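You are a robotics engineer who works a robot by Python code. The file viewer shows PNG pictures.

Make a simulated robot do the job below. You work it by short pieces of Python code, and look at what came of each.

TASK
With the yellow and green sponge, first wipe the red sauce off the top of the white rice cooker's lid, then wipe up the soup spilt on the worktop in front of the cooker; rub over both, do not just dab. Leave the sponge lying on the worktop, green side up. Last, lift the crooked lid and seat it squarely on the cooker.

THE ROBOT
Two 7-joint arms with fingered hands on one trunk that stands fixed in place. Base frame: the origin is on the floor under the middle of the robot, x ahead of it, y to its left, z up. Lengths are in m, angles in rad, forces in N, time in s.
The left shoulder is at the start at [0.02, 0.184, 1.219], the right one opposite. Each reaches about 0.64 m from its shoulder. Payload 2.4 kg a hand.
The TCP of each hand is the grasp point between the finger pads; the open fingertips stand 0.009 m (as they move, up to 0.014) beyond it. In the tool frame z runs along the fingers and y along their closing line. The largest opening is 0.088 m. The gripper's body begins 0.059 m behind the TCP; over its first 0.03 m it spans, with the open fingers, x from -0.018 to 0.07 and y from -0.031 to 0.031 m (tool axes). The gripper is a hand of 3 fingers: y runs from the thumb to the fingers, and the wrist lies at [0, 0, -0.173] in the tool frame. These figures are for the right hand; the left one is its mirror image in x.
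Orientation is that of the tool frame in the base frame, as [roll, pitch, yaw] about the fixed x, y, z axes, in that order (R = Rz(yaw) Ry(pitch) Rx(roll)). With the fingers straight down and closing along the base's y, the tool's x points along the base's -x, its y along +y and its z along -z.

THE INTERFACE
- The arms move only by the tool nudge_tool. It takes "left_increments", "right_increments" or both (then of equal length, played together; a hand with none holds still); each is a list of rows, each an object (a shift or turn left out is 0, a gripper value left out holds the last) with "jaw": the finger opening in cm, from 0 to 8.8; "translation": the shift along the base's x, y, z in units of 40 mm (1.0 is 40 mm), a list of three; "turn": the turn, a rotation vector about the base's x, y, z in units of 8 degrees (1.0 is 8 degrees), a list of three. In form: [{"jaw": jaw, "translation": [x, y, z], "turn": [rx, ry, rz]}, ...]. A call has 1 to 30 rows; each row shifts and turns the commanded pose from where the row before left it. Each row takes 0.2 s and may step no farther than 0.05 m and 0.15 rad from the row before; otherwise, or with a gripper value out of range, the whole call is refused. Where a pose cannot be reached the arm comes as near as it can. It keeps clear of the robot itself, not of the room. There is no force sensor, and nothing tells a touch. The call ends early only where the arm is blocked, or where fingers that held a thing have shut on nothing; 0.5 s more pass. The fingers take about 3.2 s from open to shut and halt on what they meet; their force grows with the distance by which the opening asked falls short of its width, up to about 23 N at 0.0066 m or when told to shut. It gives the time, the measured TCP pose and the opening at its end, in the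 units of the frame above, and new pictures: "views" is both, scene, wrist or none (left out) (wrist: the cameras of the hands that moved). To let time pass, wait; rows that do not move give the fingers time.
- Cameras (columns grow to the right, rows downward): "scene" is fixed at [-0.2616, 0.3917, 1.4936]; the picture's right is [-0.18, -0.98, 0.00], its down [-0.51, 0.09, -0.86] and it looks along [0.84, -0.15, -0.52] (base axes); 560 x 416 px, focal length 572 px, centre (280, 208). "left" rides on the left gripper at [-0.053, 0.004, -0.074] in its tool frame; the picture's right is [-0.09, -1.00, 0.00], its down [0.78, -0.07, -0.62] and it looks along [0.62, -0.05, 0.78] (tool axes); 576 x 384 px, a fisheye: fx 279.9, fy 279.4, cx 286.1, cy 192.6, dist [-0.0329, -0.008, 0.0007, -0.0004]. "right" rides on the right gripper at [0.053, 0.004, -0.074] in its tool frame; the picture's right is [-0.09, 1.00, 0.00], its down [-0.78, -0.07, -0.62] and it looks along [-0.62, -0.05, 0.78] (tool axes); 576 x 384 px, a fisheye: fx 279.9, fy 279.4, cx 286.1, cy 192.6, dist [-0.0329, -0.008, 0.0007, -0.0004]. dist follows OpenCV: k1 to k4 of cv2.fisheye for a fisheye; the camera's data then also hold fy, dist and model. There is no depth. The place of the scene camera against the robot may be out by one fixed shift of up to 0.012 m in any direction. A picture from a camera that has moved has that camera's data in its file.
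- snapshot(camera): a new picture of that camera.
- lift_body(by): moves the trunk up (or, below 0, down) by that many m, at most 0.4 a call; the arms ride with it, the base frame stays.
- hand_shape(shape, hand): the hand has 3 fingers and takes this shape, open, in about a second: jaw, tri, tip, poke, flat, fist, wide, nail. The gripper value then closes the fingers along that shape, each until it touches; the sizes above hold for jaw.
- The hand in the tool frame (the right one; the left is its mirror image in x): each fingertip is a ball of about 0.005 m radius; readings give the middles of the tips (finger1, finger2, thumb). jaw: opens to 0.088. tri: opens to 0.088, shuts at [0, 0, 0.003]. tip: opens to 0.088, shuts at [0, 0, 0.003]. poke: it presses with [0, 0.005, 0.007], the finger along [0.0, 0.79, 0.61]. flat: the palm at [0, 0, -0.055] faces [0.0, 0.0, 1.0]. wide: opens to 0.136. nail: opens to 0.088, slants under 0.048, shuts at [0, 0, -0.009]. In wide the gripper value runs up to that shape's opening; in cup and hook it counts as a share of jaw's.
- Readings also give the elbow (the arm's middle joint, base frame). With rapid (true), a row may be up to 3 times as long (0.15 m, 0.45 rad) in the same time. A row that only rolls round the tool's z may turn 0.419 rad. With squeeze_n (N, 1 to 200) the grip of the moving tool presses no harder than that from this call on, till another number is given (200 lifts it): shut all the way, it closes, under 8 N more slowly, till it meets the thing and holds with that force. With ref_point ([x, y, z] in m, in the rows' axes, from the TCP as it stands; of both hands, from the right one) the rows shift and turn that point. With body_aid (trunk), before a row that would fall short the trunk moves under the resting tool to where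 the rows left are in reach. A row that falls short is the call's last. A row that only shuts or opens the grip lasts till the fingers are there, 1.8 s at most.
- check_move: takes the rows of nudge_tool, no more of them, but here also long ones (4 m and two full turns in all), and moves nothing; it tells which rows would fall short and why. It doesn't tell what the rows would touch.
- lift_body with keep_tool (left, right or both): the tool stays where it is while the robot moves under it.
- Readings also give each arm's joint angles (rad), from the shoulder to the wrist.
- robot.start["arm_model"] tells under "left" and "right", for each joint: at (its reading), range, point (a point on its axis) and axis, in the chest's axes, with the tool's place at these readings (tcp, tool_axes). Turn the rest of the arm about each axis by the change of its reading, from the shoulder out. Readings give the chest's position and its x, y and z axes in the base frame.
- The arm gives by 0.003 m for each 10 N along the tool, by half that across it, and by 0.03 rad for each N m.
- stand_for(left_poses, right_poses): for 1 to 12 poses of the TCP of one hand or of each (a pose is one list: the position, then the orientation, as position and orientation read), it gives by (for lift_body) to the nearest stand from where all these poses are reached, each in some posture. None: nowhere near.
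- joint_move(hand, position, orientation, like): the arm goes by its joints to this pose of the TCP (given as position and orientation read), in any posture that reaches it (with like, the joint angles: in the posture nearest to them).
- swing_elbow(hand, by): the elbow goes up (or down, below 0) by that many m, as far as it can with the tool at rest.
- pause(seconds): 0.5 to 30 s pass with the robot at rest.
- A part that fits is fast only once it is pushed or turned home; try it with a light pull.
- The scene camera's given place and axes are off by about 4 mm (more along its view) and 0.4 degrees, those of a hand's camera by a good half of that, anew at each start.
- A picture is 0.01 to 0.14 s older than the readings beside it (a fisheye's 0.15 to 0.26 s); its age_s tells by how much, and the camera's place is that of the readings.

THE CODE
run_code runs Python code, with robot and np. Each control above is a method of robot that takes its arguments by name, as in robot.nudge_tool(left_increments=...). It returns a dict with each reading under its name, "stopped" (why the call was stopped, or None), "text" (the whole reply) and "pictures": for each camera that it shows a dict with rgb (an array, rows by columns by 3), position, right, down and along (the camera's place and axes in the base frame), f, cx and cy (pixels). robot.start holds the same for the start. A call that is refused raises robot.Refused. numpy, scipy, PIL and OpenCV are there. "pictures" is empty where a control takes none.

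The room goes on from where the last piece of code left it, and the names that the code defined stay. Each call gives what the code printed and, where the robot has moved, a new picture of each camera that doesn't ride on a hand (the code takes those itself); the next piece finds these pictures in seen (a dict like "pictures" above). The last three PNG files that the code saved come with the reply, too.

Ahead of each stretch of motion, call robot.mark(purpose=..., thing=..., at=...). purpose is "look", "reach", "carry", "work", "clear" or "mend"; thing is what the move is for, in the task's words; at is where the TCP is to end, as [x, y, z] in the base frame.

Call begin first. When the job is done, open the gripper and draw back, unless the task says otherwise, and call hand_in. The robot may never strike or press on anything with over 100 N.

Request:
begin()

```text
The code runs in /workdir/runs/start0.
time_s: 0.0
left_position: [0.2681, 0.3135, 1.2157]
left_orientation: [3.14, 0.0, -3.141]
left_opening: 0.0879
left_shape: jaw
left_fingertips: [[-0.0082, 0.0484, 0.0039], [0.0081, 0.0483, 0.0032], [0.0004, -0.0502, 0.0028]]
left_joint angles: [2.909, -0.058, -0.604, 1.799, 0.192, -1.189, 0.915]
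left_elbow: [0.0944, 0.1875, 1.4479]
right_position: [0.3259, -0.0008, 1.1874]
right_orientation: [3.141, 0.001, -3.14]
right_opening: 0.0879
right_shape: jaw
right_fingertips: [[0.0082, 0.0494, 0.0038], [-0.0082, 0.0493, 0.0045], [0.0003, -0.0502, 0.0029]]
right_joint angles: [2.519, -0.033, 0.813, 1.414, -0.438, -1.276, -0.716]
right_elbow: [0.1734, -0.1559, 1.4034]
trunk travel left (down, up): [-0.433, 0.397]
chest position: [-0.0006, -0.0002, 1.2194]
chest axes: [[1.0, 0.0004, -0.0002], [-0.0004, 1.0, -0.0001], [0.0002, 0.0001, 1.0]]
at 0 s; pictures: scene
```

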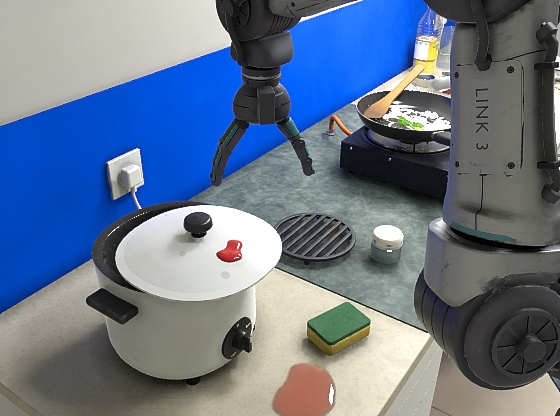

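```python
from PIL import Image
import json
print({k:v for k,v in robot.start.items() if k not in('pictures','text')})
P={}
for c in ['scene','left','right']:
    r=robot.snapshot(camera=c)
    p=r['pictures'][c]; P[c]=p
    print(c,{k:v for k,v in p.items() if k!='rgb'})
    im=Image.fromarray(p['rgb']); im.resize((im.width*2,im.height*2),Image.LANCZOS).save(c+'0.png')
```

```text
{'stopped': None, 'time_s': 0.0, 'left_position': [0.2681, 0.3135, 1.2157], 'left_orientation': [3.14, 0.0, -3.141], 'left_opening': 0.0879, 'left_shape': 'jaw', 'left_fingertips': [[-0.0082, 0.0484, 0.0039], [0.0081, 0.0483, 0.0032], [0.0004, -0.0502, 0.0028]], 'left_joint angles': [2.909, -0.058, -0.604, 1.799, 0.192, -1.189, 0.915], 'left_elbow': [0.0944, 0.1875, 1.4479], 'right_position': [0.3259, -0.0008, 1.1874], 'right_orientation': [3.141, 0.001, -3.14], 'right_opening': 0.0879, 'right_shape': 'jaw', 'right_fingertips': [[0.0082, 0.0494, 0.0038], [-0.0082, 0.0493, 0.0045], [0.0003, -0.0502, 0.0029]], 'right_joint angles': [2.519, -0.033, 0.813, 1.414, -0.438, -1.276, -0.716], 'right_elbow': [0.1734, -0.1559, 1.4034], 'trunk travel left (down, up)': [-0.433, 0.397], 'chest position': [-0.0006, -0.0002, 1.2194], 'chest axes': [[1.0, 0.0004, -0.0002], [-0.0004, 1.0, -0.0001], [0.0002, 0.0001, 1.0]], 'arm_model': {'left': {'at': [2.90859, -0.05725, -0.60458, 1.79874, 0.19199, -1.1877, 0.91508], 'range': [[-1.15192, 2.96706], [-0.40143, 2.56563], [-2.56563, 2.56563], [0.03491, 2.51327], [-2.86234, 2.86234], [-2.00713, 2.00713], [-3.00197, 3.00197]], 'point': [[0.0197, 0.1231, 0.0002], [0.0197, 0.1842, 0.0002], [0.0363, 0.1801, 0.07], [0.096, 0.1854, 0.2285], [0.1586, 0.2273, 0.2259], [0.269, 0.3122, 0.1699], [0.269, 0.3122, 0.1149]], 'axis': [[0.0, -1.0, -0.0001], [-0.973, 0.0, 0.2307], [-0.2303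, 0.0574, -0.9714], [-0.5423, 0.8213, 0.177], [-0.7351, -0.5658, 0.3735], [0.61, -0.7924, 0.0], [-0.0002, -0.0002, 1.0]], 'slides': [False, False, False, False, False, False, False], 'tcp': [0.269, 0.3122, -0.0032], 'tool_axes': [[-1.0, -0.0004, -0.0002], [-0.0004, 1.0, 0.0002], [0.0002, 0.0002, -1.0]]}, 'right': {'at': [2.51868, -0.03316, 0.81402, 1.41424, -0.4386, -1.27671, -0.71593], 'range': [[-1.15192, 2.96706], [-0.40143, 2.56563], [-2.56563, 2.56563], [0.03491, 2.51327], [-2.86234, 2.86234], [-2.00713, 2.00713], [-3.00197, 3.00197]], 'point': [[0.0197, -0.1233, 0.0002], [0.0197, -0.1844, 0.0002], [0.0616, -0.182, 0.0585], [0.1734, -0.1575, 0.1834], [0.2307, -0.1085, 0.1858], [0.3249, 0.0, 0.1425], [0.3251, 0.0001, 0.0875]], 'axis': [[0.0, -1.0, -0.0001], [0.8123, 0.0, -0.5833], [0.583, 0.033, 0.8118], [-0.6038, 0.6862, 0.4057], [0.628, 0.7229, -0.2883], [0.7552, -0.6555, 0.0012], [0.002, 0.0006, -1.0]], 'slides': [False, False, False, False, False, False, False], 'tcp': [0.3253, 0.0001, -0.0306], 'tool_axes': [[-1.0, -0.001, -0.002], [-0.001, 1.0, 0.0006], [0.002, 0.0006, -1.0]]}}}
scene {'position': array([-0.2616,  0.3917,  1.4936]), 'right': array([-0.1753, -0.9845,  0.    ]), 'down': array([-0.5098,  0.0908, -0.8555]), 'along': array([ 0.8422, -0.1499, -0.5178]), 'f': 571.5, 'cx': 280.0, 'cy': 208.0, 'age_s': 0.068}
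left {'position': array([0.3226, 0.3162, 1.29  ]), 'right': array([ 8.670e-02, -9.962e-01,  1.000e-04]), 'down': array([-0.78  , -0.0678,  0.6221]), 'along': array([-0.6198, -0.054 , -0.783 ]), 'f': 279.9, 'cx': 286.1, 'cy': 192.6, 'fy': 279.4, 'dist': array([-0.0329, -0.008 ,  0.0007, -0.0004]), 'model': 'fisheye', 'age_s': 0.232}
right {'position': array([0.2728, 0.0034, 1.2624]), 'right': array([8.340e-02, 9.965e-01, 8.000e-04]), 'down': array([ 0.7803, -0.0658,  0.6219]), 'along': array([ 0.6198, -0.0513, -0.7831]), 'f': 279.9, 'cx': 286.1, 'cy': 192.6, 'fy': 279.4, 'dist': array([-0.0329, -0.008 ,  0.0007, -0.0004]), 'model': 'fisheye', 'age_s': 0.166}
at 0 s; pictures: scene0.png, left0.png, right0.png
```

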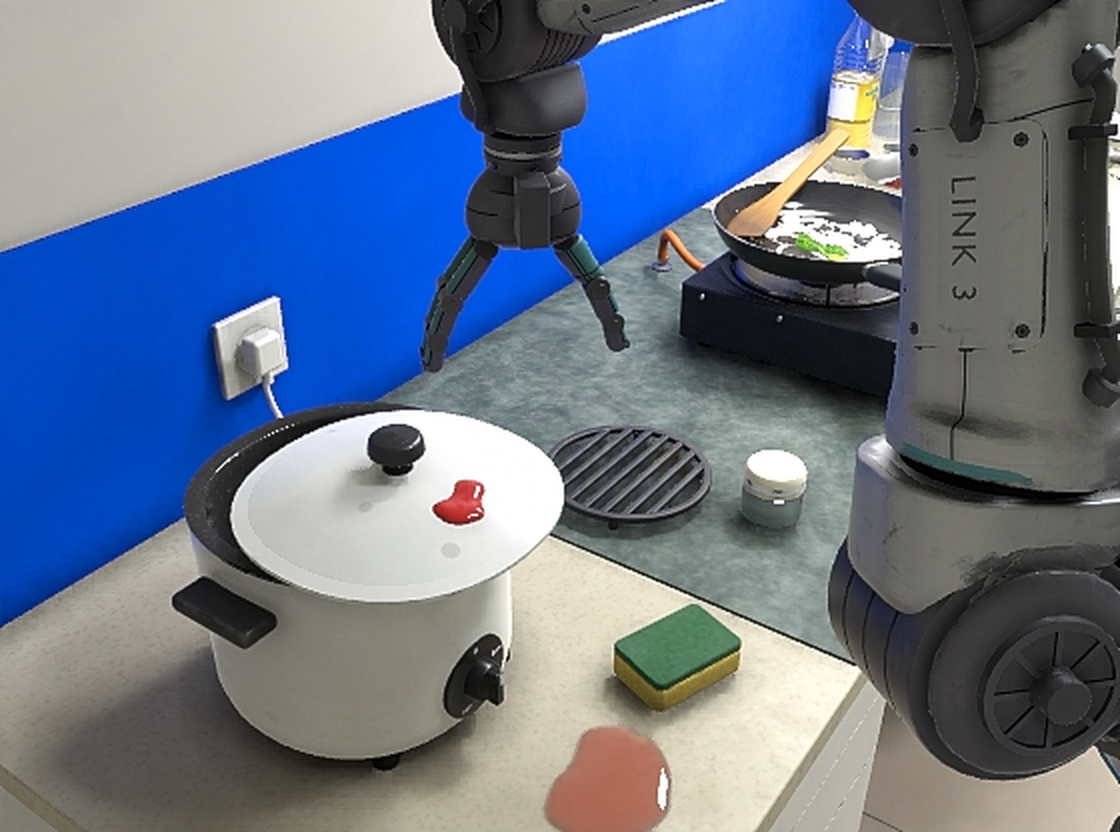

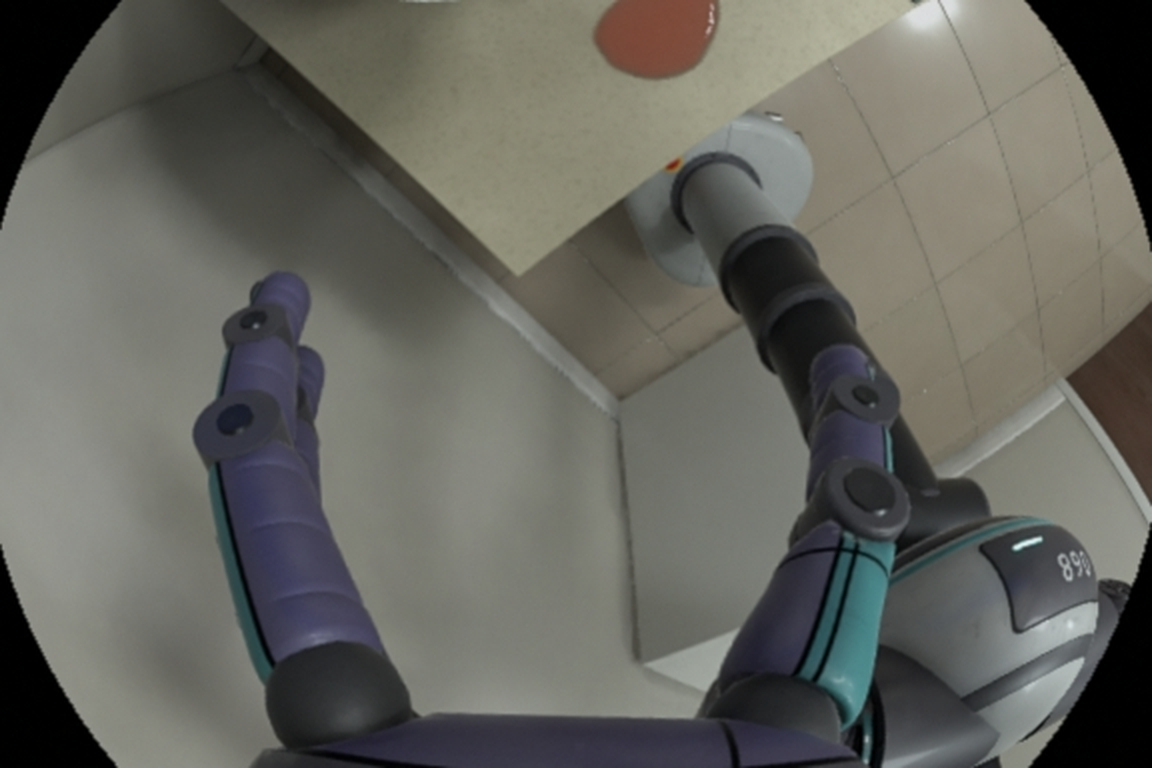

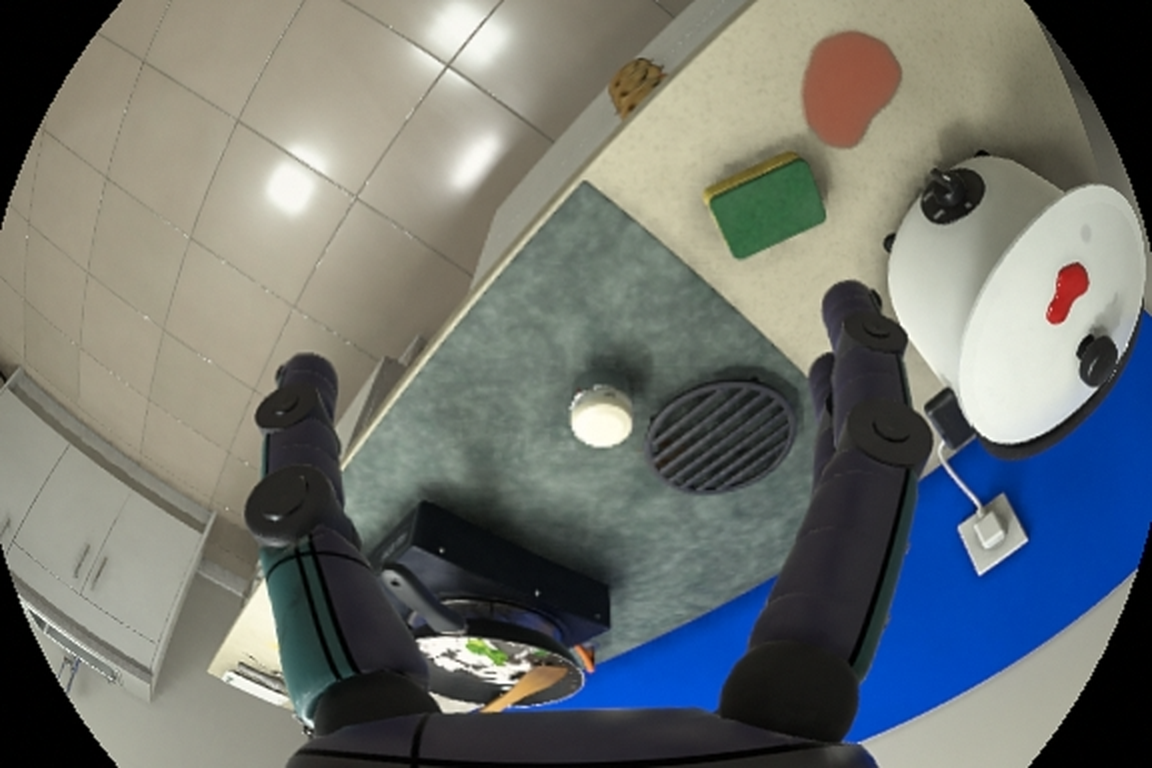

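```python
import cv2
from scipy.spatial.transform import Rotation as Rot
from scipy.optimize import least_squares
np.set_printoptions(precision=4,suppress=True)
def ray(p,u,v):
    if p.get('model')=='fisheye':
        K=np.array([[p['f'],0,p['cx']],[0,p['fy'],p['cy']],[0,0,1]])
        xd=(u-p['cx'])/p['f']; yd=(v-p['cy'])/p['fy']; td=np.hypot(xd,yd); k=p['dist']; t=td
        for i in range(30):
            t=td/(1+k[0]*t**2+k[1]*t**4+k[2]*t**6+k[3]*t**8)
        s=np.sin(t)/max(td,1e-9); d=np.array([xd*s,yd*s,np.cos(t)])
    else:
        d=np.array([(u-p['cx'])/p['f'],(v-p['cy'])/p['f'],1.])
    d=d[0]*np.array(p['right'])+d[1]*np.array(p['down'])+d[2]*np.array(p['along'])
    return np.array(p['position']),d/np.linalg.norm(d)
def proj(p,X):
    X=np.atleast_2d(X)-np.array(p['position'])
    x=X@np.array(p['right']);y=X@np.array(p['down']);z=X@np.array(p['along'])
    if p.get('model')=='fisheye':
        r=np.hypot(x,y);t=np.arctan2(r,z);k=p['dist']
        td=t*(1+k[0]*t**2+k[1]*t**4+k[2]*t**6+k[3]*t**8)
        return np.stack([p['cx']+p['f']*td*x/r,p['cy']+p['fy']*td*y/r],1)
    return np.stack([p['cx']+p['f']*x/z,p['cy']+p['f']*y/z],1)
def tri(*obs):
    A=np.zeros((3,3));b=np.zeros(3);R=[]
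    for p,u,v in obs:
        o,d=ray(p,u,v);M=np.eye(3)-np.outer(d,d);A+=M;b+=M@o;R.append((o,M))
    X=np.linalg.solve(A,b)
    return X,[round(float(np.linalg.norm(M@(X-o))),4) for o,M in R]
def onz(p,u,v,z):
    o,d=ray(p,u,v);return o+d*(z-o[2])/d[2]
from PIL import ImageDraw
def crop(p,box,s,name,pts=None,grid=10,lines=None):
    im=Image.fromarray(p['rgb']).crop(box);im=im.resize((im.width*s,im.height*s),Image.BICUBIC)
    d=ImageDraw.Draw(im)
    f=lambda u,v:((u-box[0]+.5)*s,(v-box[1]+.5)*s)
    if grid:
        for u in range((box[0]//grid+1)*grid,box[2],grid):
            x,_=f(u,0);d.line([x,0,x,6],fill='yellow');d.text((x-8,7),str(u),fill='yellow')
        for v in range((box[1]//grid+1)*grid,box[3],grid):
            _,y=f(0,v);d.line([0,y,6,y],fill='yellow');d.text((8,y-5),str(v),fill='yellow')
    if pts is not None:
        for u,v in pts:
            x,y=f(u,v);d.ellipse([x-1.5,y-1.5,x+1.5,y+1.5],fill='magenta')
    im.save(name)
crop(P['scene'],(80,190,300,400),5,'a.png')
crop(P['right'],(430,60,576,240),6,'b.png')
crop(P['scene'],(260,290,390,416),8,'c.png')
```

```text
at 0 s; pictures: a.png, b.png, c.png
```

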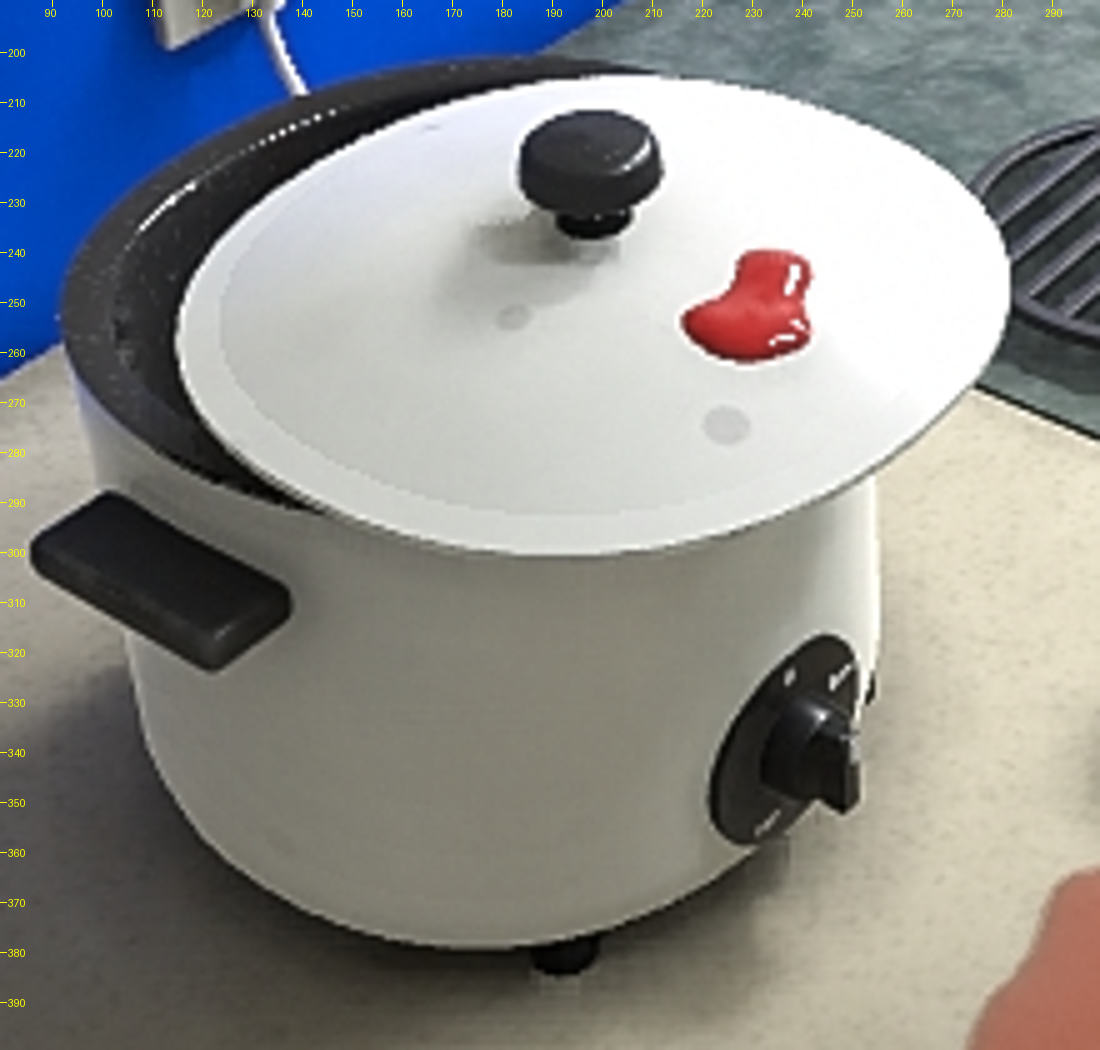

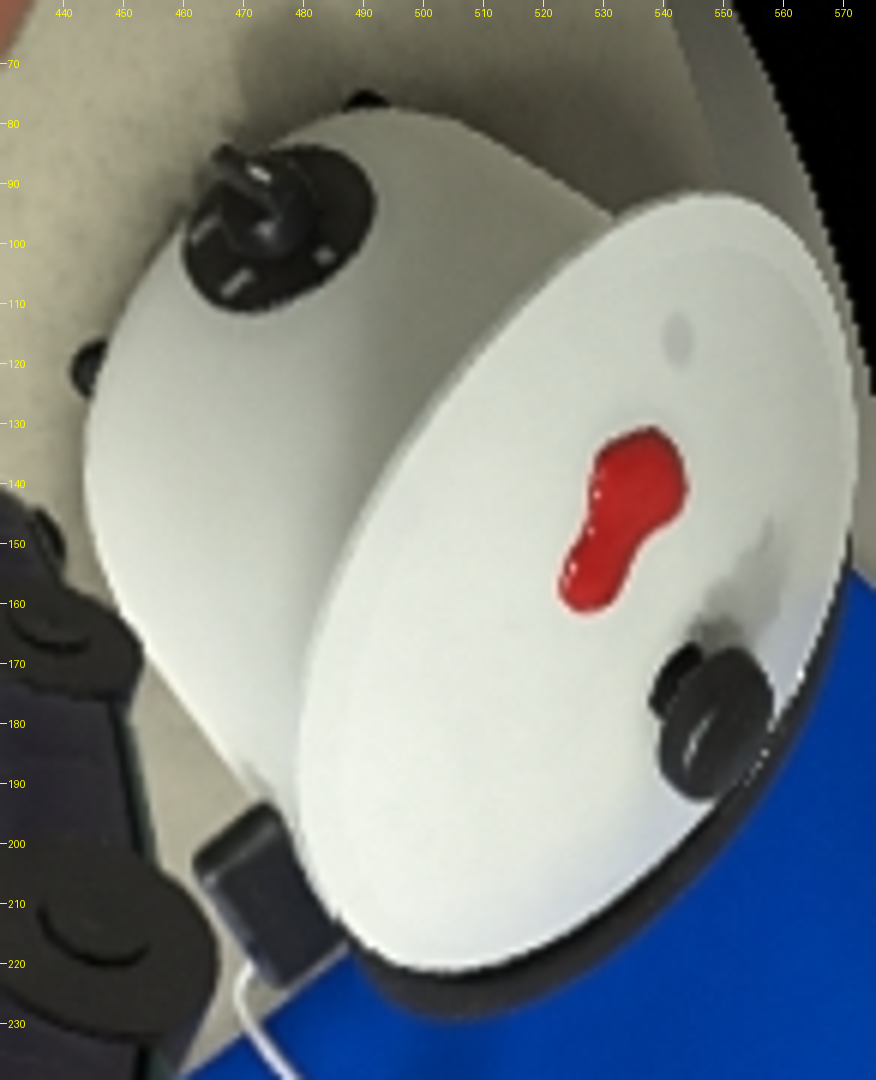

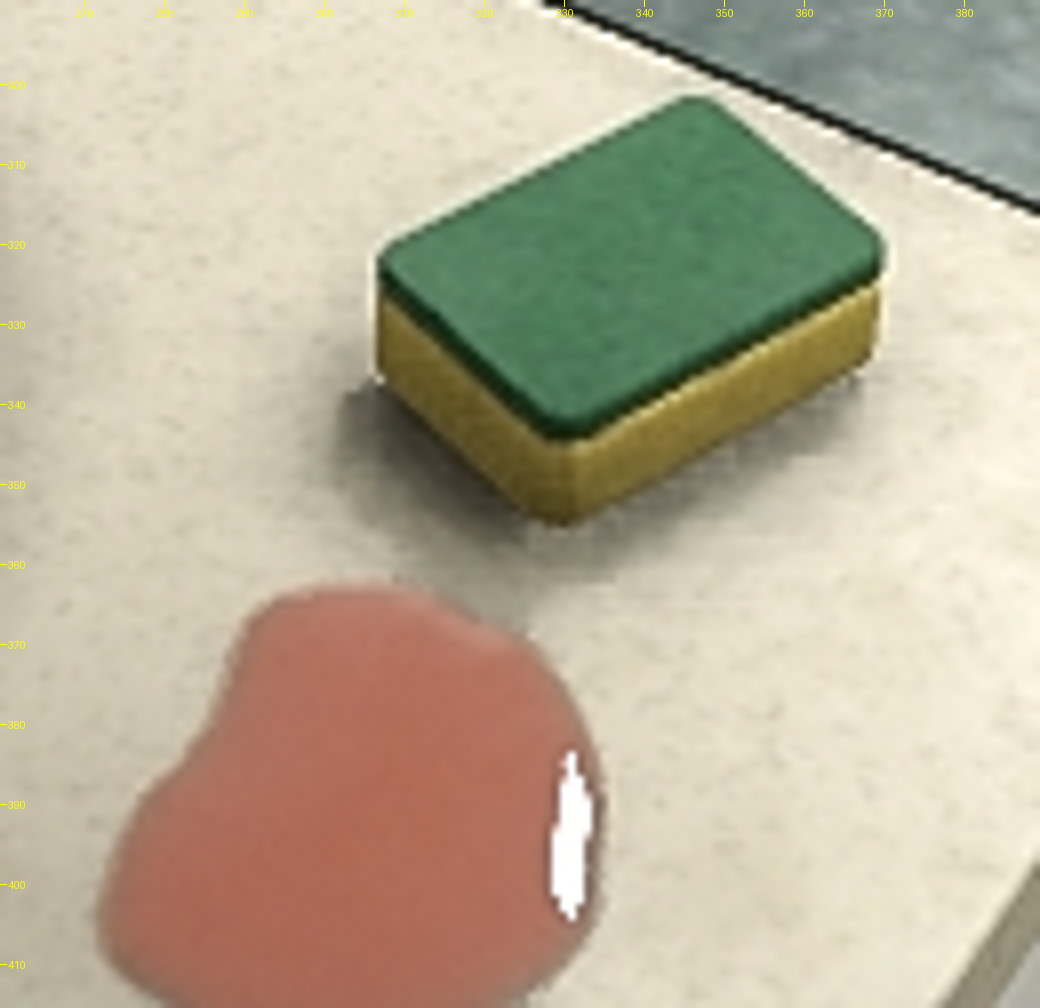

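```python
crop(P['right'],(280,0,470,140),6,'a.png')
crop(P['left'],(190,0,400,150),5,'b.png')
def Rm(o): return Rot.from_euler('xyz',o).as_matrix()
def tips(r,h): return np.array(r[h+'_position'])+np.array(r[h+'_fingertips'])@Rm(r[h+'_orientation']).T
T=tips(robot.start,'left'); print(T,proj(P['scene'],T))
crop(P['scene'],(195,100,330,200),8,'c.png',pts=proj(P['scene'],T))
S,Rr,L=P['scene'],P['right'],P['left']
print('spot',tri((S,224.8,274.6),(Rr,542.6,116.2)))
print('knobtop',tri((S,197.5,218.5),(Rr,551.3,180.5)))
print('sauce',tri((S,230.5,251.5),(Rr,533,145)))
print('jar top',tri((S,387.5,232.5),(Rr,301,209)))
```

```text
[[0.2763 0.3619 1.2119]
 [0.26   0.3618 1.2126]
 [0.2677 0.2633 1.2128]] [[218.4663 173.9966]
 [219.8737 180.6532]
 [311.47   169.3311]]
spot (array([0.3698, 0.3567, 1.0058]), [0.0002, 0.0002])
knobtop (array([0.4546, 0.3864, 1.0472]), [0.001, 0.001])
sauce (array([0.4144, 0.344 , 1.012 ]), [0.0002, 0.0002])
jar top (array([0.6505, 0.0046, 0.8471]), [0.0043, 0.0043])
at 0 s; pictures: a.png, b.png, c.png
```

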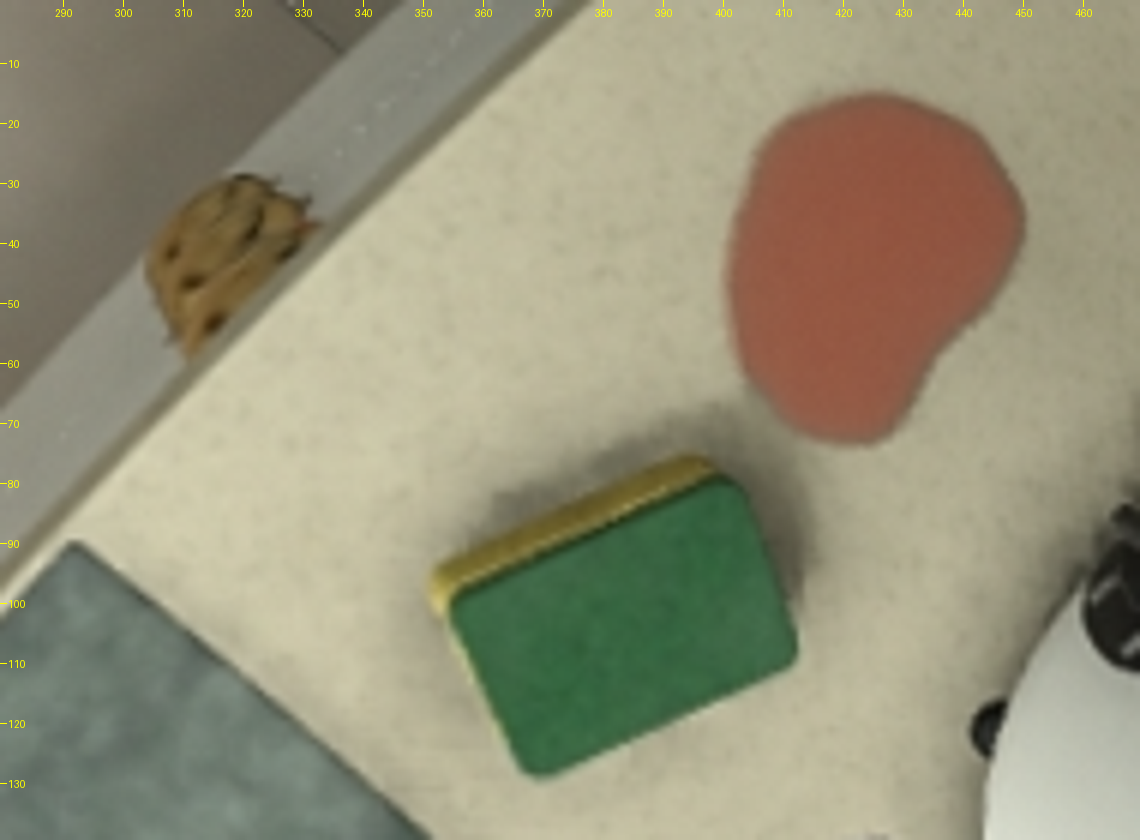

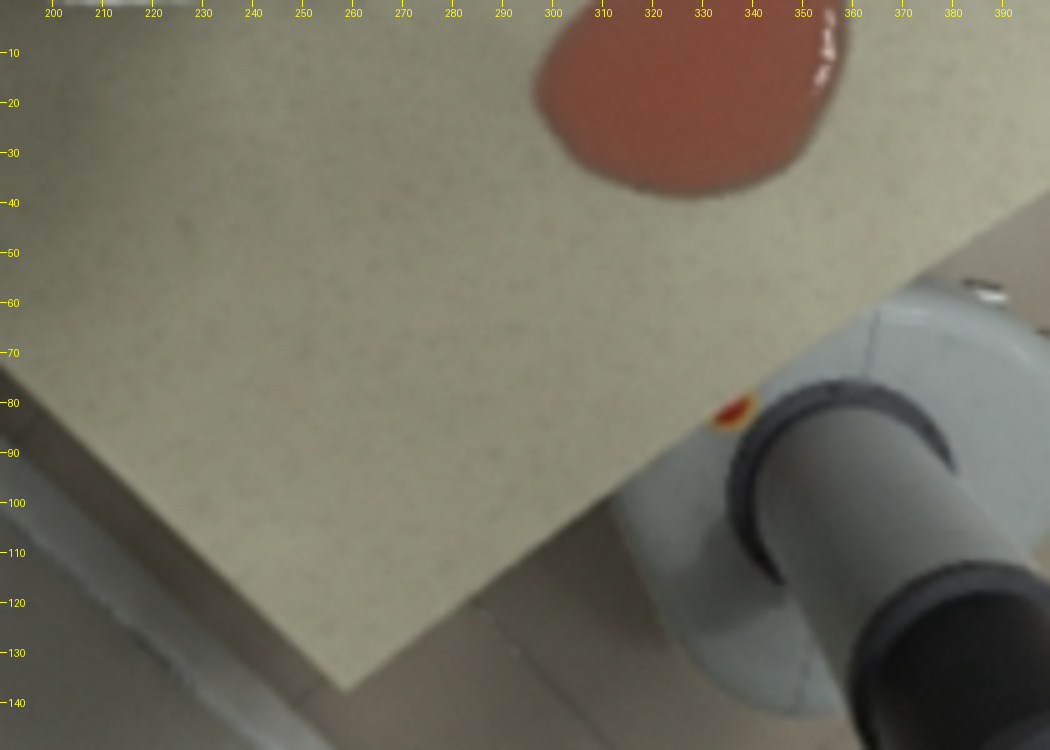

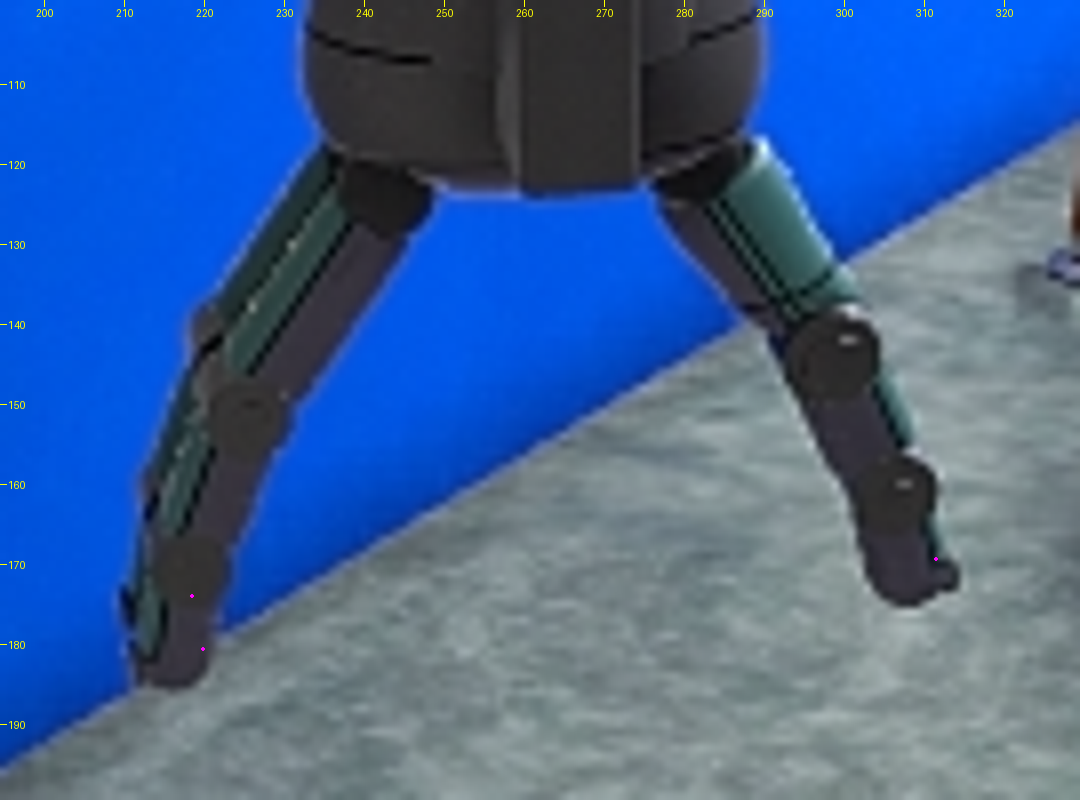

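```python
def adj(p,x):
    q=dict(p);R=Rot.from_rotvec(x[3:6]).as_matrix()
    q['position']=np.array(p['position'])+x[:3]
    for k in('right','down','along'):q[k]=R@np.array(p[k])
    return q
def contour(p,box,fn,thr,s=4):
    a=p['rgb'][box[1]:box[3],box[0]:box[2]].astype(np.float32)
    m=cv2.resize(fn(a),None,fx=s,fy=s,interpolation=cv2.INTER_CUBIC)>thr
    cs,_=cv2.findContours(m.astype(np.uint8),cv2.RETR_EXTERNAL,cv2.CHAIN_APPROX_NONE)
    c=max(cs,key=cv2.contourArea)[:,0,:].astype(float)
    ok=(c[:,0]>2)&(c[:,1]>2)&(c[:,0]<m.shape[1]-3)&(c[:,1]<m.shape[0]-3)
    return (c[ok]+.5)/s-.5+np.array(box[:2])
red=lambda a:(a[...,0]-a[...,1])
cS=contour(S,(262,355,345,416),red,35); cS=cS[~((cS[:,0]>326)&(cS[:,1]>380)&(cS[:,1]<407))][::12]
cR=contour(Rr,(390,5,460,77),red,33)
cL=contour(L,(285,0,370,50),red,28);cL=cL[~((cL[:,0]>350)&(cL[:,1]<20))][::12]
pairs=[((224.8,274.6),(542.6,116.2)),((330,342.5),(402.5,77.8)),((305.3,321.3),(413.3,109.3)),((346.5,300.2),(367.7,130.7)),((371.3,320.8),(353.5,99.3)),((237.4,324.8),(483.6,102)),((247.2,324.8),(468.7,106.6))]
from scipy.spatial import cKDTree
def res(x):
    s=adj(S,x[:6]);r=adj(Rr,x[6:12]);l=adj(L,x[12:18]);z=x[18]
    o=list(x[:3]/.007)+list(x[3:6]/.005)+list(x[6:9]/.002)+list(x[9:12]/.004)+list(x[12:15]/.002)+list(x[15:18]/.004)
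    o+=list((proj(s,T[1:])-np.array([[216,180.5],[307.7,170.3]])).ravel()/1.)
    for a,b in pairs:
        X,_=tri((s,*a),(r,*b));o+=list((proj(s,X)[0]-a)/.6)+list((proj(r,X)[0]-b)/.6)
    C=np.array([onz(r,u,v,z)[:2] for u,v in cR[::5]]);c0=C.mean(0)
    an=np.arctan2(*(C-c0).T);rr=np.linalg.norm(C-c0,axis=1)
    for p,c in((s,cS),(l,cL)):
        D=np.array([onz(p,u,v,z)[:2] for u,v in c])-c0
        o+=list((np.linalg.norm(D,axis=1)-np.interp(np.arctan2(*D.T),an,rr,period=2*np.pi))/.0025)
    return np.array(o)
x0=np.zeros(19);x0[18]=.8
f=least_squares(res,x0,diff_step=None,x_scale=.003);xb=f.x;print(xb,f.cost,np.sqrt(np.diag(np.linalg.inv(f.jac.T@f.jac))))
S1,R1,L1=adj(S,xb[:6]),adj(Rr,xb[6:12]),adj(L,xb[12:18]);zt=xb[18]
for a,b in pairs:print(tri((S1,*a),(R1,*b)))
spill=np.array([onz(R1,u,v,zt) for u,v in cR[::20]]);print(spill[:,:2].T,spill.mean(0))
print('knobtop',tri((S1,197.5,218.5),(R1,551.3,180.5)))
print('sauce',tri((S1,230.5,251.5),(R1,533,145)))
print('corner',onz(L1,258.5,138,zt),onz(L1,399,38,zt),onz(L1,190,73,zt),onz(R1,291.5,89.5,zt),onz(R1,351,139,zt))
```

```text
[-0.0023 -0.0015  0.0022 -0.0022  0.0011 -0.0029 -0.0001  0.0005 -0.0009
 -0.0005 -0.0009  0.0021  0.      0.      0.      0.0001 -0.0001 -0.
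  0.7949] 2.3225206269589385 [0.0044 0.0024 0.0029 0.0036 0.0039 0.0039 0.0017 0.0018 0.0016 0.0034
 0.0033 0.0034 0.0017 0.0016 0.0019 0.0033 0.0035 0.004  0.0038]
(array([0.3676, 0.3525, 1.0076]), [0.0005, 0.0005])
(array([0.3899, 0.1876, 0.8287]), [0.0002, 0.0002])
(array([0.4488, 0.2156, 0.8258]), [0.0002, 0.0002])
(array([0.4909, 0.1311, 0.8249]), [0.0001, 0.0001])
(array([0.4312, 0.1037, 0.8246]), [0.0005, 0.0005])
(array([0.4064, 0.3351, 0.8763]), [0.0001, 0.0001])
(array([0.4257, 0.3176, 0.8557]), [0.0, 0.0])
[[0.2771 0.2805 0.2852 0.2921 0.3017 0.3114 0.3211 0.3306 0.3399 0.3492
  0.3585 0.3677 0.3757 0.3832 0.3854 0.3851 0.3798 0.3694 0.3596 0.3488
  0.3397 0.3288 0.318  0.3077 0.2984 0.2897 0.2822 0.2791 0.277  0.2767]
 [0.2409 0.2308 0.221  0.2117 0.2055 0.2023 0.1991 0.1969 0.1966 0.1974
  0.1993 0.2036 0.2126 0.2218 0.2323 0.2429 0.2532 0.2588 0.2635 0.2709
  0.2809 0.2881 0.2931 0.2948 0.2909 0.2832 0.2753 0.2644 0.2538 0.2435]] [0.3266 0.241  0.7949]
knobtop (array([0.4513, 0.3818, 1.049 ]), [0.0008, 0.0008])
sauce (array([0.4115, 0.3396, 1.0141]), [0.0004, 0.0004])
corner [0.0642 0.3488 0.7949] [0.3024 0.1108 0.7949] [0.1964 0.483  0.7949] [0.418  0.0015 0.7949] [0.5226 0.1076 0.7949]
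at 0 s; pictures: none, as the robot has not moved
```

```python
def cp(pts,box,s): return np.array(pts)/s-.5+np.array(box[:2])
lidS=cp([(176,340),(185,292),(220,230),(290,170),(380,123),(480,92),(580,77),(660,76),(760,88),(860,119),(940,162),(995,220),(1011,280),(1000,340),(960,405),(880,468),(780,518),(680,545),(560,555),(450,546),(350,520),(260,476),(205,418)],(80,190),5)
lidR=cp([(705,193),(760,206),(810,255),(845,350),(857,450),(848,560),(815,670),(690,838),(620,900),(540,948),(450,970),(380,955),(325,895),(299,790),(305,680),(345,550),(420,430),(500,328),(590,240),(650,204)],(430,60),6)
rimS=cp([(60,320),(70,270),(110,210),(180,152),(280,103),(380,72),(480,57),(560,56),(630,66),(72,370),(110,420),(170,465),(230,492),(290,510)],(80,190),5)
rimR=cp([(365,975),(400,1008),(455,1021),(520,1008),(600,962),(690,885),(770,790),(825,680),(850,590)],(430,60),6)
botS=cp([(145,745),(190,830),(260,890),(350,930),(470,948),(600,935),(680,900),(730,868)],(80,190),5)
botR=cp([(420,110),(300,128),(160,250),(110,335),(86,440),(90,540)],(430,60),6)
def circ_res(x,obs):
    c=x[:3];n=np.array([x[4],x[5],1.]) if len(x)>4 else np.array([0,0,1.]);n/=np.linalg.norm(n);o=[]
    a=np.cross(n,[0,1,0]);a/=np.linalg.norm(a);b=np.cross(n,a);t=np.linspace(0,2*np.pi,3000)
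    C=c+x[3]*(np.outer(np.cos(t),a)+np.outer(np.sin(t),b))
    for p,pts in obs:
        U=proj(p,C);_,i=cKDTree(U[:-1]).query(pts);e=U[i+1]-U[i];e/=np.linalg.norm(e,axis=1)[:,None]
        d=pts-U[i];o+=list(d[:,0]*e[:,1]-d[:,1]*e[:,0])
    return np.array(o)
fl=least_squares(circ_res,[.45,.38,1.0,.12,0,0],args=([(S1,lidS),(R1,lidR)],),x_scale=.01);print('lid',fl.x,np.std(fl.fun))
fr=least_squares(circ_res,[.47,.40,.98,.125],args=([(S1,rimS),(R1,rimR)],),x_scale=.01);print('rim',fr.x,np.std(fr.fun))
fb=least_squares(circ_res,[.47,.40,.81,.125],args=([(S1,botS),(R1,botR)],),x_scale=.01);print('bot',fb.x,np.std(fb.fun))
sS=contour(S,(208,232,250,268),red,60);sR=contour(Rr,(515,124,550,166),red,55)
for z in(1.008,1.012,1.016):
  for p,c in((S1,sS),(R1,sR)):
    D=np.array([onz(p,u,v,z) for u,v in c]);print(z,D.min(0),D.max(0))
print(tri((S1,198.3,233),(R1,542,172.5)))
crop(P['scene'],(170,200,260,285),12,'a.png')
crop(P['scene'],(85,195,205,305),9,'b.png')
a=np.array(Image.open('b.png')).astype(float);Image.fromarray((255*(a/255)**.5).astype(np.uint8)).save('b.png')
```

```text
lid [ 0.4539  0.3827  0.9988  0.1232 -0.0038 -0.0096] 0.6404281219166164
rim [0.4882 0.419  0.9894 0.1249] 0.45469980495764445
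bot [0.4923 0.4207 0.8156 0.1229] 0.796704503578983
1.008 [0.3959 0.3203 1.008 ] [0.4497 0.3596 1.008 ]
1.008 [0.3933 0.3307 1.008 ] [0.4444 0.3766 1.008 ]
1.012 [0.3904 0.3208 1.012 ] [0.4439 0.3599 1.012 ]
1.012 [0.3914 0.3255 1.012 ] [0.4417 0.3707 1.012 ]
1.016 [0.385  0.3214 1.016 ] [0.438  0.3601 1.016 ]
1.016 [0.3895 0.3204 1.016 ] [0.439  0.3648 1.016 ]
(array([0.4546, 0.3827, 1.0227]), [0.0002, 0.0002])
at 0 s; pictures: a.png, b.png
```

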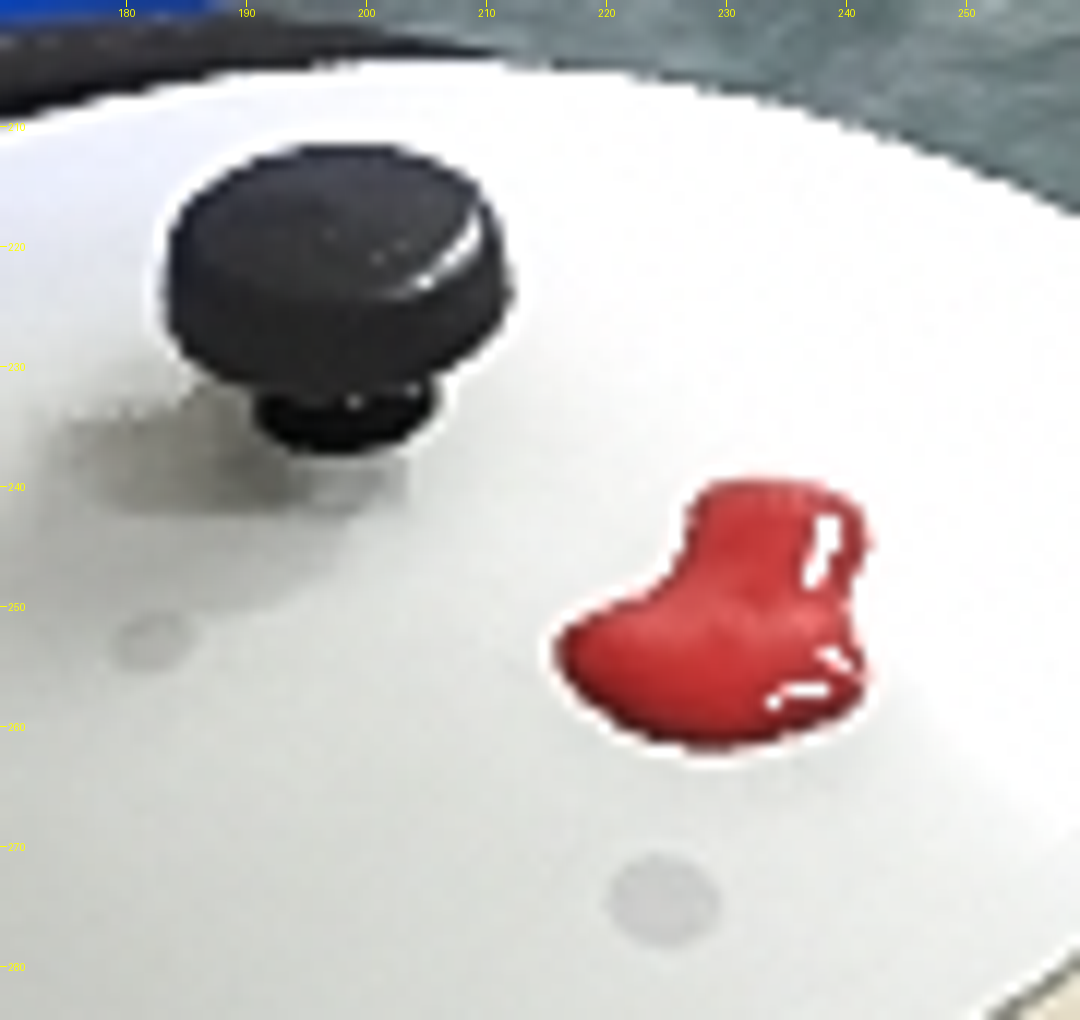

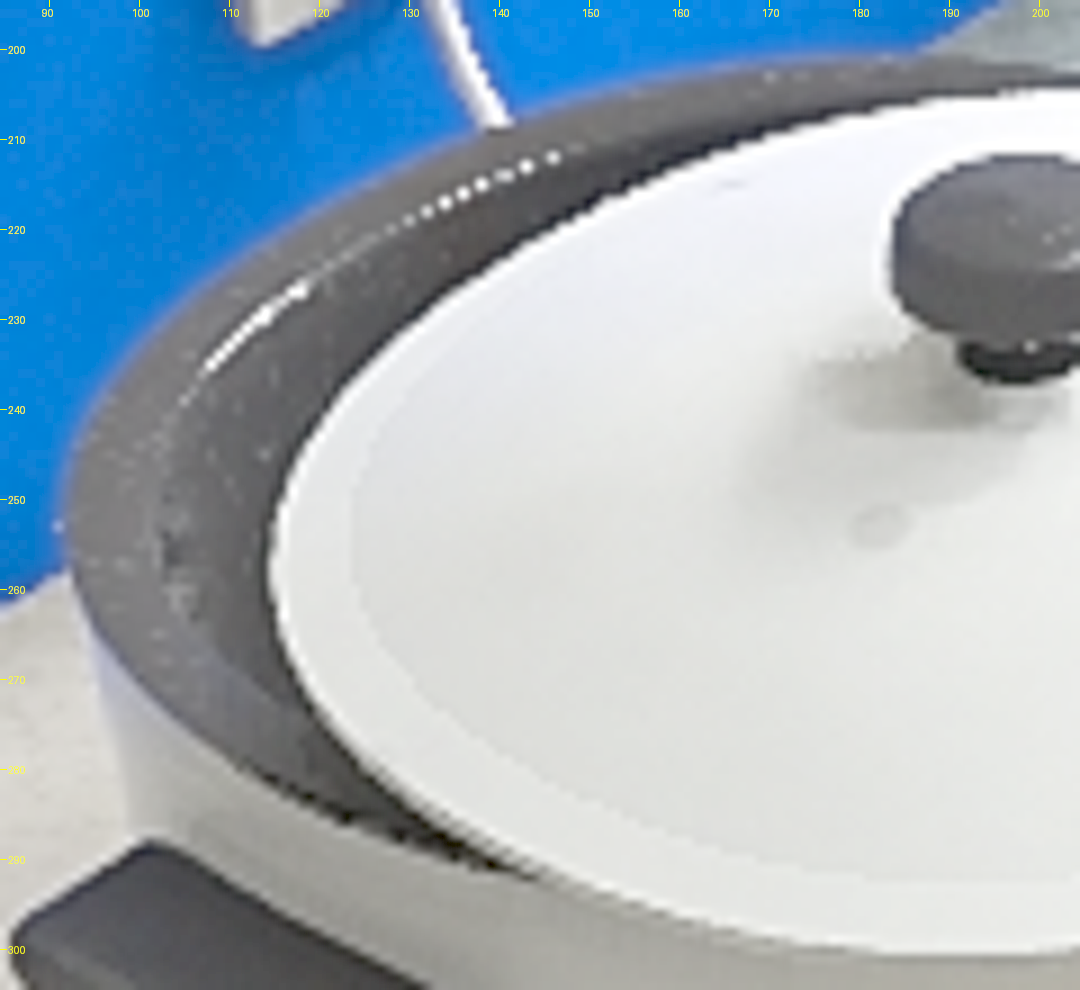

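```python
from scipy.spatial.transform import Slerp
def u2(deg): a=np.radians(deg);return np.array([np.cos(a),np.sin(a),0.])
def toolR(az,lean,n=(0,0,1.)):
    n=np.array(n,float);n/=np.linalg.norm(n);a=u2(az);a=a-n*(a@n);a/=np.linalg.norm(a);f=np.radians(lean)
    z=-n*np.cos(f)+a*np.sin(f);x=a*np.cos(f)+n*np.sin(f);return np.stack([x,np.cross(z,x),z],1)
def pose(p,R): return [float(v) for v in list(p)+list(Rot.from_matrix(R).as_euler('xyz'))]
cmd={'p':np.array(robot.start['left_position']),'R':Rm(robot.start['left_orientation'])}
def rows_of(poses,jaw=None):
    p,R=cmd['p'],cmd['R'];rows=[]
    for i,(q,Q) in enumerate(poses):
        r={'translation':[float(v) for v in (q-p)/.04],'turn':[float(v) for v in Rot.from_matrix(Q@R.T).as_rotvec()/np.radians(8)]}
        if jaw is not None and i==0:r['jaw']=jaw
        rows.append(r);p,R=q,Q
    return rows
def ease(n):
    w=np.minimum(1,np.minimum(np.arange(1,n+1),np.arange(n,0,-1))/2.5);return np.cumsum(w)/w.sum()
def bez(ctrl,R,n,start=None):
    p0,R0=start or (cmd['p'],cmd['R']);sl=Slerp([0,1],Rot.from_matrix([R0,R]));out=[]
    for t in ease(n):
        t=min(t,1.);c=np.array([p0]+list(ctrl),float)
        while len(c)>1:c=c[:-1]*(1-t)+c[1:]*t
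        out.append((c[0],sl(t).as_matrix()))
    return out
log=[]
def show(r):
    print('t',r['time_s'],'stopped',r['stopped'],'pos',r['left_position'],'err',np.array(r['left_position'])-cmd['p'],'rot err',Rot.from_matrix(Rm(r['left_orientation'])@cmd['R'].T).as_rotvec(),'open',r['left_opening'],'\n tips',r['left_fingertips'],'q',r['left_joint angles'],'elbow',r['left_elbow'],'chest',r['chest position'])
def go(poses,jaw=None,**k):
    r=robot.nudge_tool(left_increments=rows_of(poses,jaw),**k);cmd['p'],cmd['R']=poses[-1][0].copy(),poses[-1][1].copy();log.append(r);show(r);return r
def snap(c):
    return robot.snapshot(camera=c)['pictures'][c]
def save(p,name,s=2,pts=None): crop(p,(0,0,p['rgb'].shape[1],p['rgb'].shape[0]),s,name,pts=pts,grid=50)
Rg=toolR(116,15)
print(robot.stand_for(left_poses=[pose([.435,.17,.812],Rg),pose([.41,.34,1.035],toolR(45,27)),pose([.30,.28,.812],toolR(45,15)),pose([.36,.20,.812],toolR(45,15))])['text'])
print(robot.stand_for(left_poses=[pose([.454,.383,1.04],toolR(27,35)),pose([.488,.419,1.06],toolR(27,35))])['text'])
path=bez([[.36,.22,1.21],[.435,.165,1.09]],Rg,13)
print(robot.check_move(left_increments=rows_of(path))['text'])
```

```text
by: None
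by: 0.0
every row is in reach
left fingertips at the last pose, as now bent (base frame): [[0.483, 0.179, 1.085], [0.476, 0.193, 1.089], [0.391, 0.143, 1.087]]
at 0 s; pictures: scene
```

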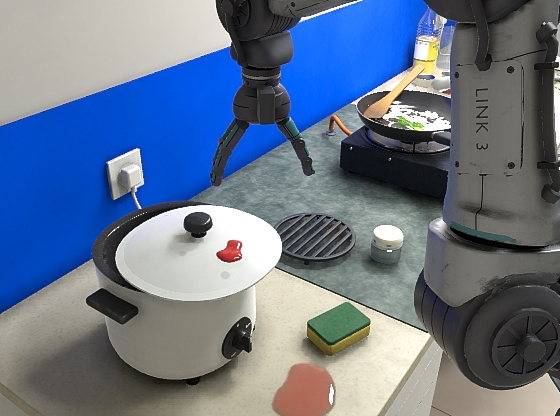

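```python
PS={'pick':([.435,.17,.812],Rg),'pick0':([.435,.17,.812],toolR(116,0)),'pick10':([.435,.17,.812],toolR(116,10)),'lid':([.41,.34,1.035],toolR(45,27)),'sp1':([.30,.28,.812],toolR(45,15)),'sp2':([.36,.20,.812],toolR(45,15))}
for k,v in PS.items():print(k,robot.stand_for(left_poses=[pose(*v)])['text'])
M=robot.start['arm_model']['left']
def fk(q):
    pts=np.array(M['point']+[M['tcp']]);ax=np.array(M['axis']);R=np.array(M['tool_axes']).T
    for i in range(7):
        Q=Rot.from_rotvec(ax[i]/np.linalg.norm(ax[i])*(q[i]-M['at'][i])).as_matrix()
        pts[i+1:]=(pts[i+1:]-pts[i])@Q.T+pts[i];ax[i+1:]=ax[i+1:]@Q.T;R=Q@R
    return pts,R
for q4 in(.035,.2,.4,.6):
    q=np.array(M['at']);q[3]=q4;pts,_=fk(q);print(q4,np.linalg.norm(pts[5]-pts[1]))
for k,(p,R) in PS.items():
    w=np.array(p)-.173*R[:,2];print(k,w,[round(float(np.linalg.norm(w-[.02,.184,h])),3) for h in(1.0,1.05,1.1,1.15)])
```

```text
pick by: None
pick0 by: -0.2
pick10 by: -0.2
lid by: 0.0
sp1 by: 0.0
sp2 by: -0.1
0.035 0.46093055719746523
0.2 0.46302585617822745
0.4 0.46134982944350605
0.6 0.45507152326223915
pick [0.4546 0.1298 0.9791] [0.438, 0.444, 0.454, 0.47]
pick0 [0.435 0.17  0.985] [0.416, 0.42, 0.431, 0.447]
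pick10 [0.4482 0.143  0.9824] [0.43, 0.435, 0.446, 0.462]
lid [0.3545 0.2845 1.1891] [0.397, 0.376, 0.36, 0.351]
sp1 [0.2683 0.2483 0.9791] [0.257, 0.266, 0.284, 0.308]
sp2 [0.3283 0.1683 0.9791] [0.309, 0.317, 0.332, 0.353]
at 0 s; pictures: scene
```

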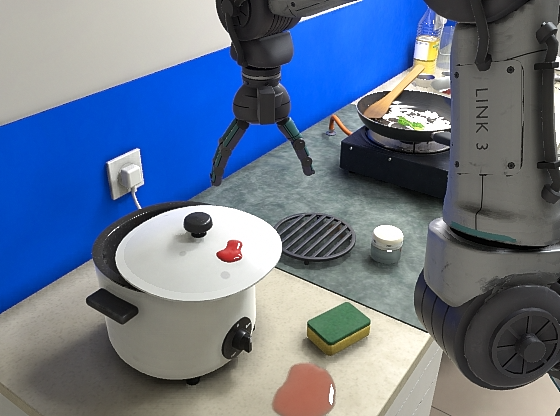

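```python
Rg=toolR(116,10)
robot.mark(purpose='reach',thing='yellow and green sponge',at=[.435,.17,.813])
r=go(bez([[.36,.22,1.21],[.435,.17,1.11]],Rg,13))
LA=snap('left');SA=snap('scene');rA=r
save(LA,'a.png')
if r['stopped'] is None:
    r=robot.lift_body(by=-.19);cmd['p']=cmd['p']+[0,0,-.19];show(r);rB=r
    LB=snap('left');SB=snap('scene');RB=snap('right');save(LB,'b.png');save(RB,'c.png')
```

```text
t 3.1 stopped None pos [0.4372, 0.1684, 1.1088] err [ 0.0022 -0.0016 -0.0012] rot err [0.0007 0.0043 0.    ] open 0.0879 
 tips [[-0.0082, 0.0484, 0.0039], [0.0081, 0.0483, 0.0032], [0.0004, -0.0502, 0.0028]] q [2.145, -0.18, -0.155, 0.911, 0.077, -1.33, 0.487] elbow [0.2318, 0.1441, 1.3252] chest [-0.0006, -0.0003, 1.2192]
t 6.0 stopped None pos [0.4363, 0.1681, 0.9201] err [ 0.0013 -0.0019  0.0001] rot err [0.0011 0.0034 0.0019] open 0.0879 
 tips [[-0.0082, 0.0484, 0.0039], [0.0081, 0.0483, 0.0032], [0.0004, -0.0502, 0.0028]] q [2.145, -0.176, -0.152, 0.909, 0.073, -1.332, 0.49] elbow [0.2305, 0.1483, 1.1365] chest [0.0002, 0.0001, 1.0285]
at 6 s; pictures: scene, a.png, b.png, c.png
```

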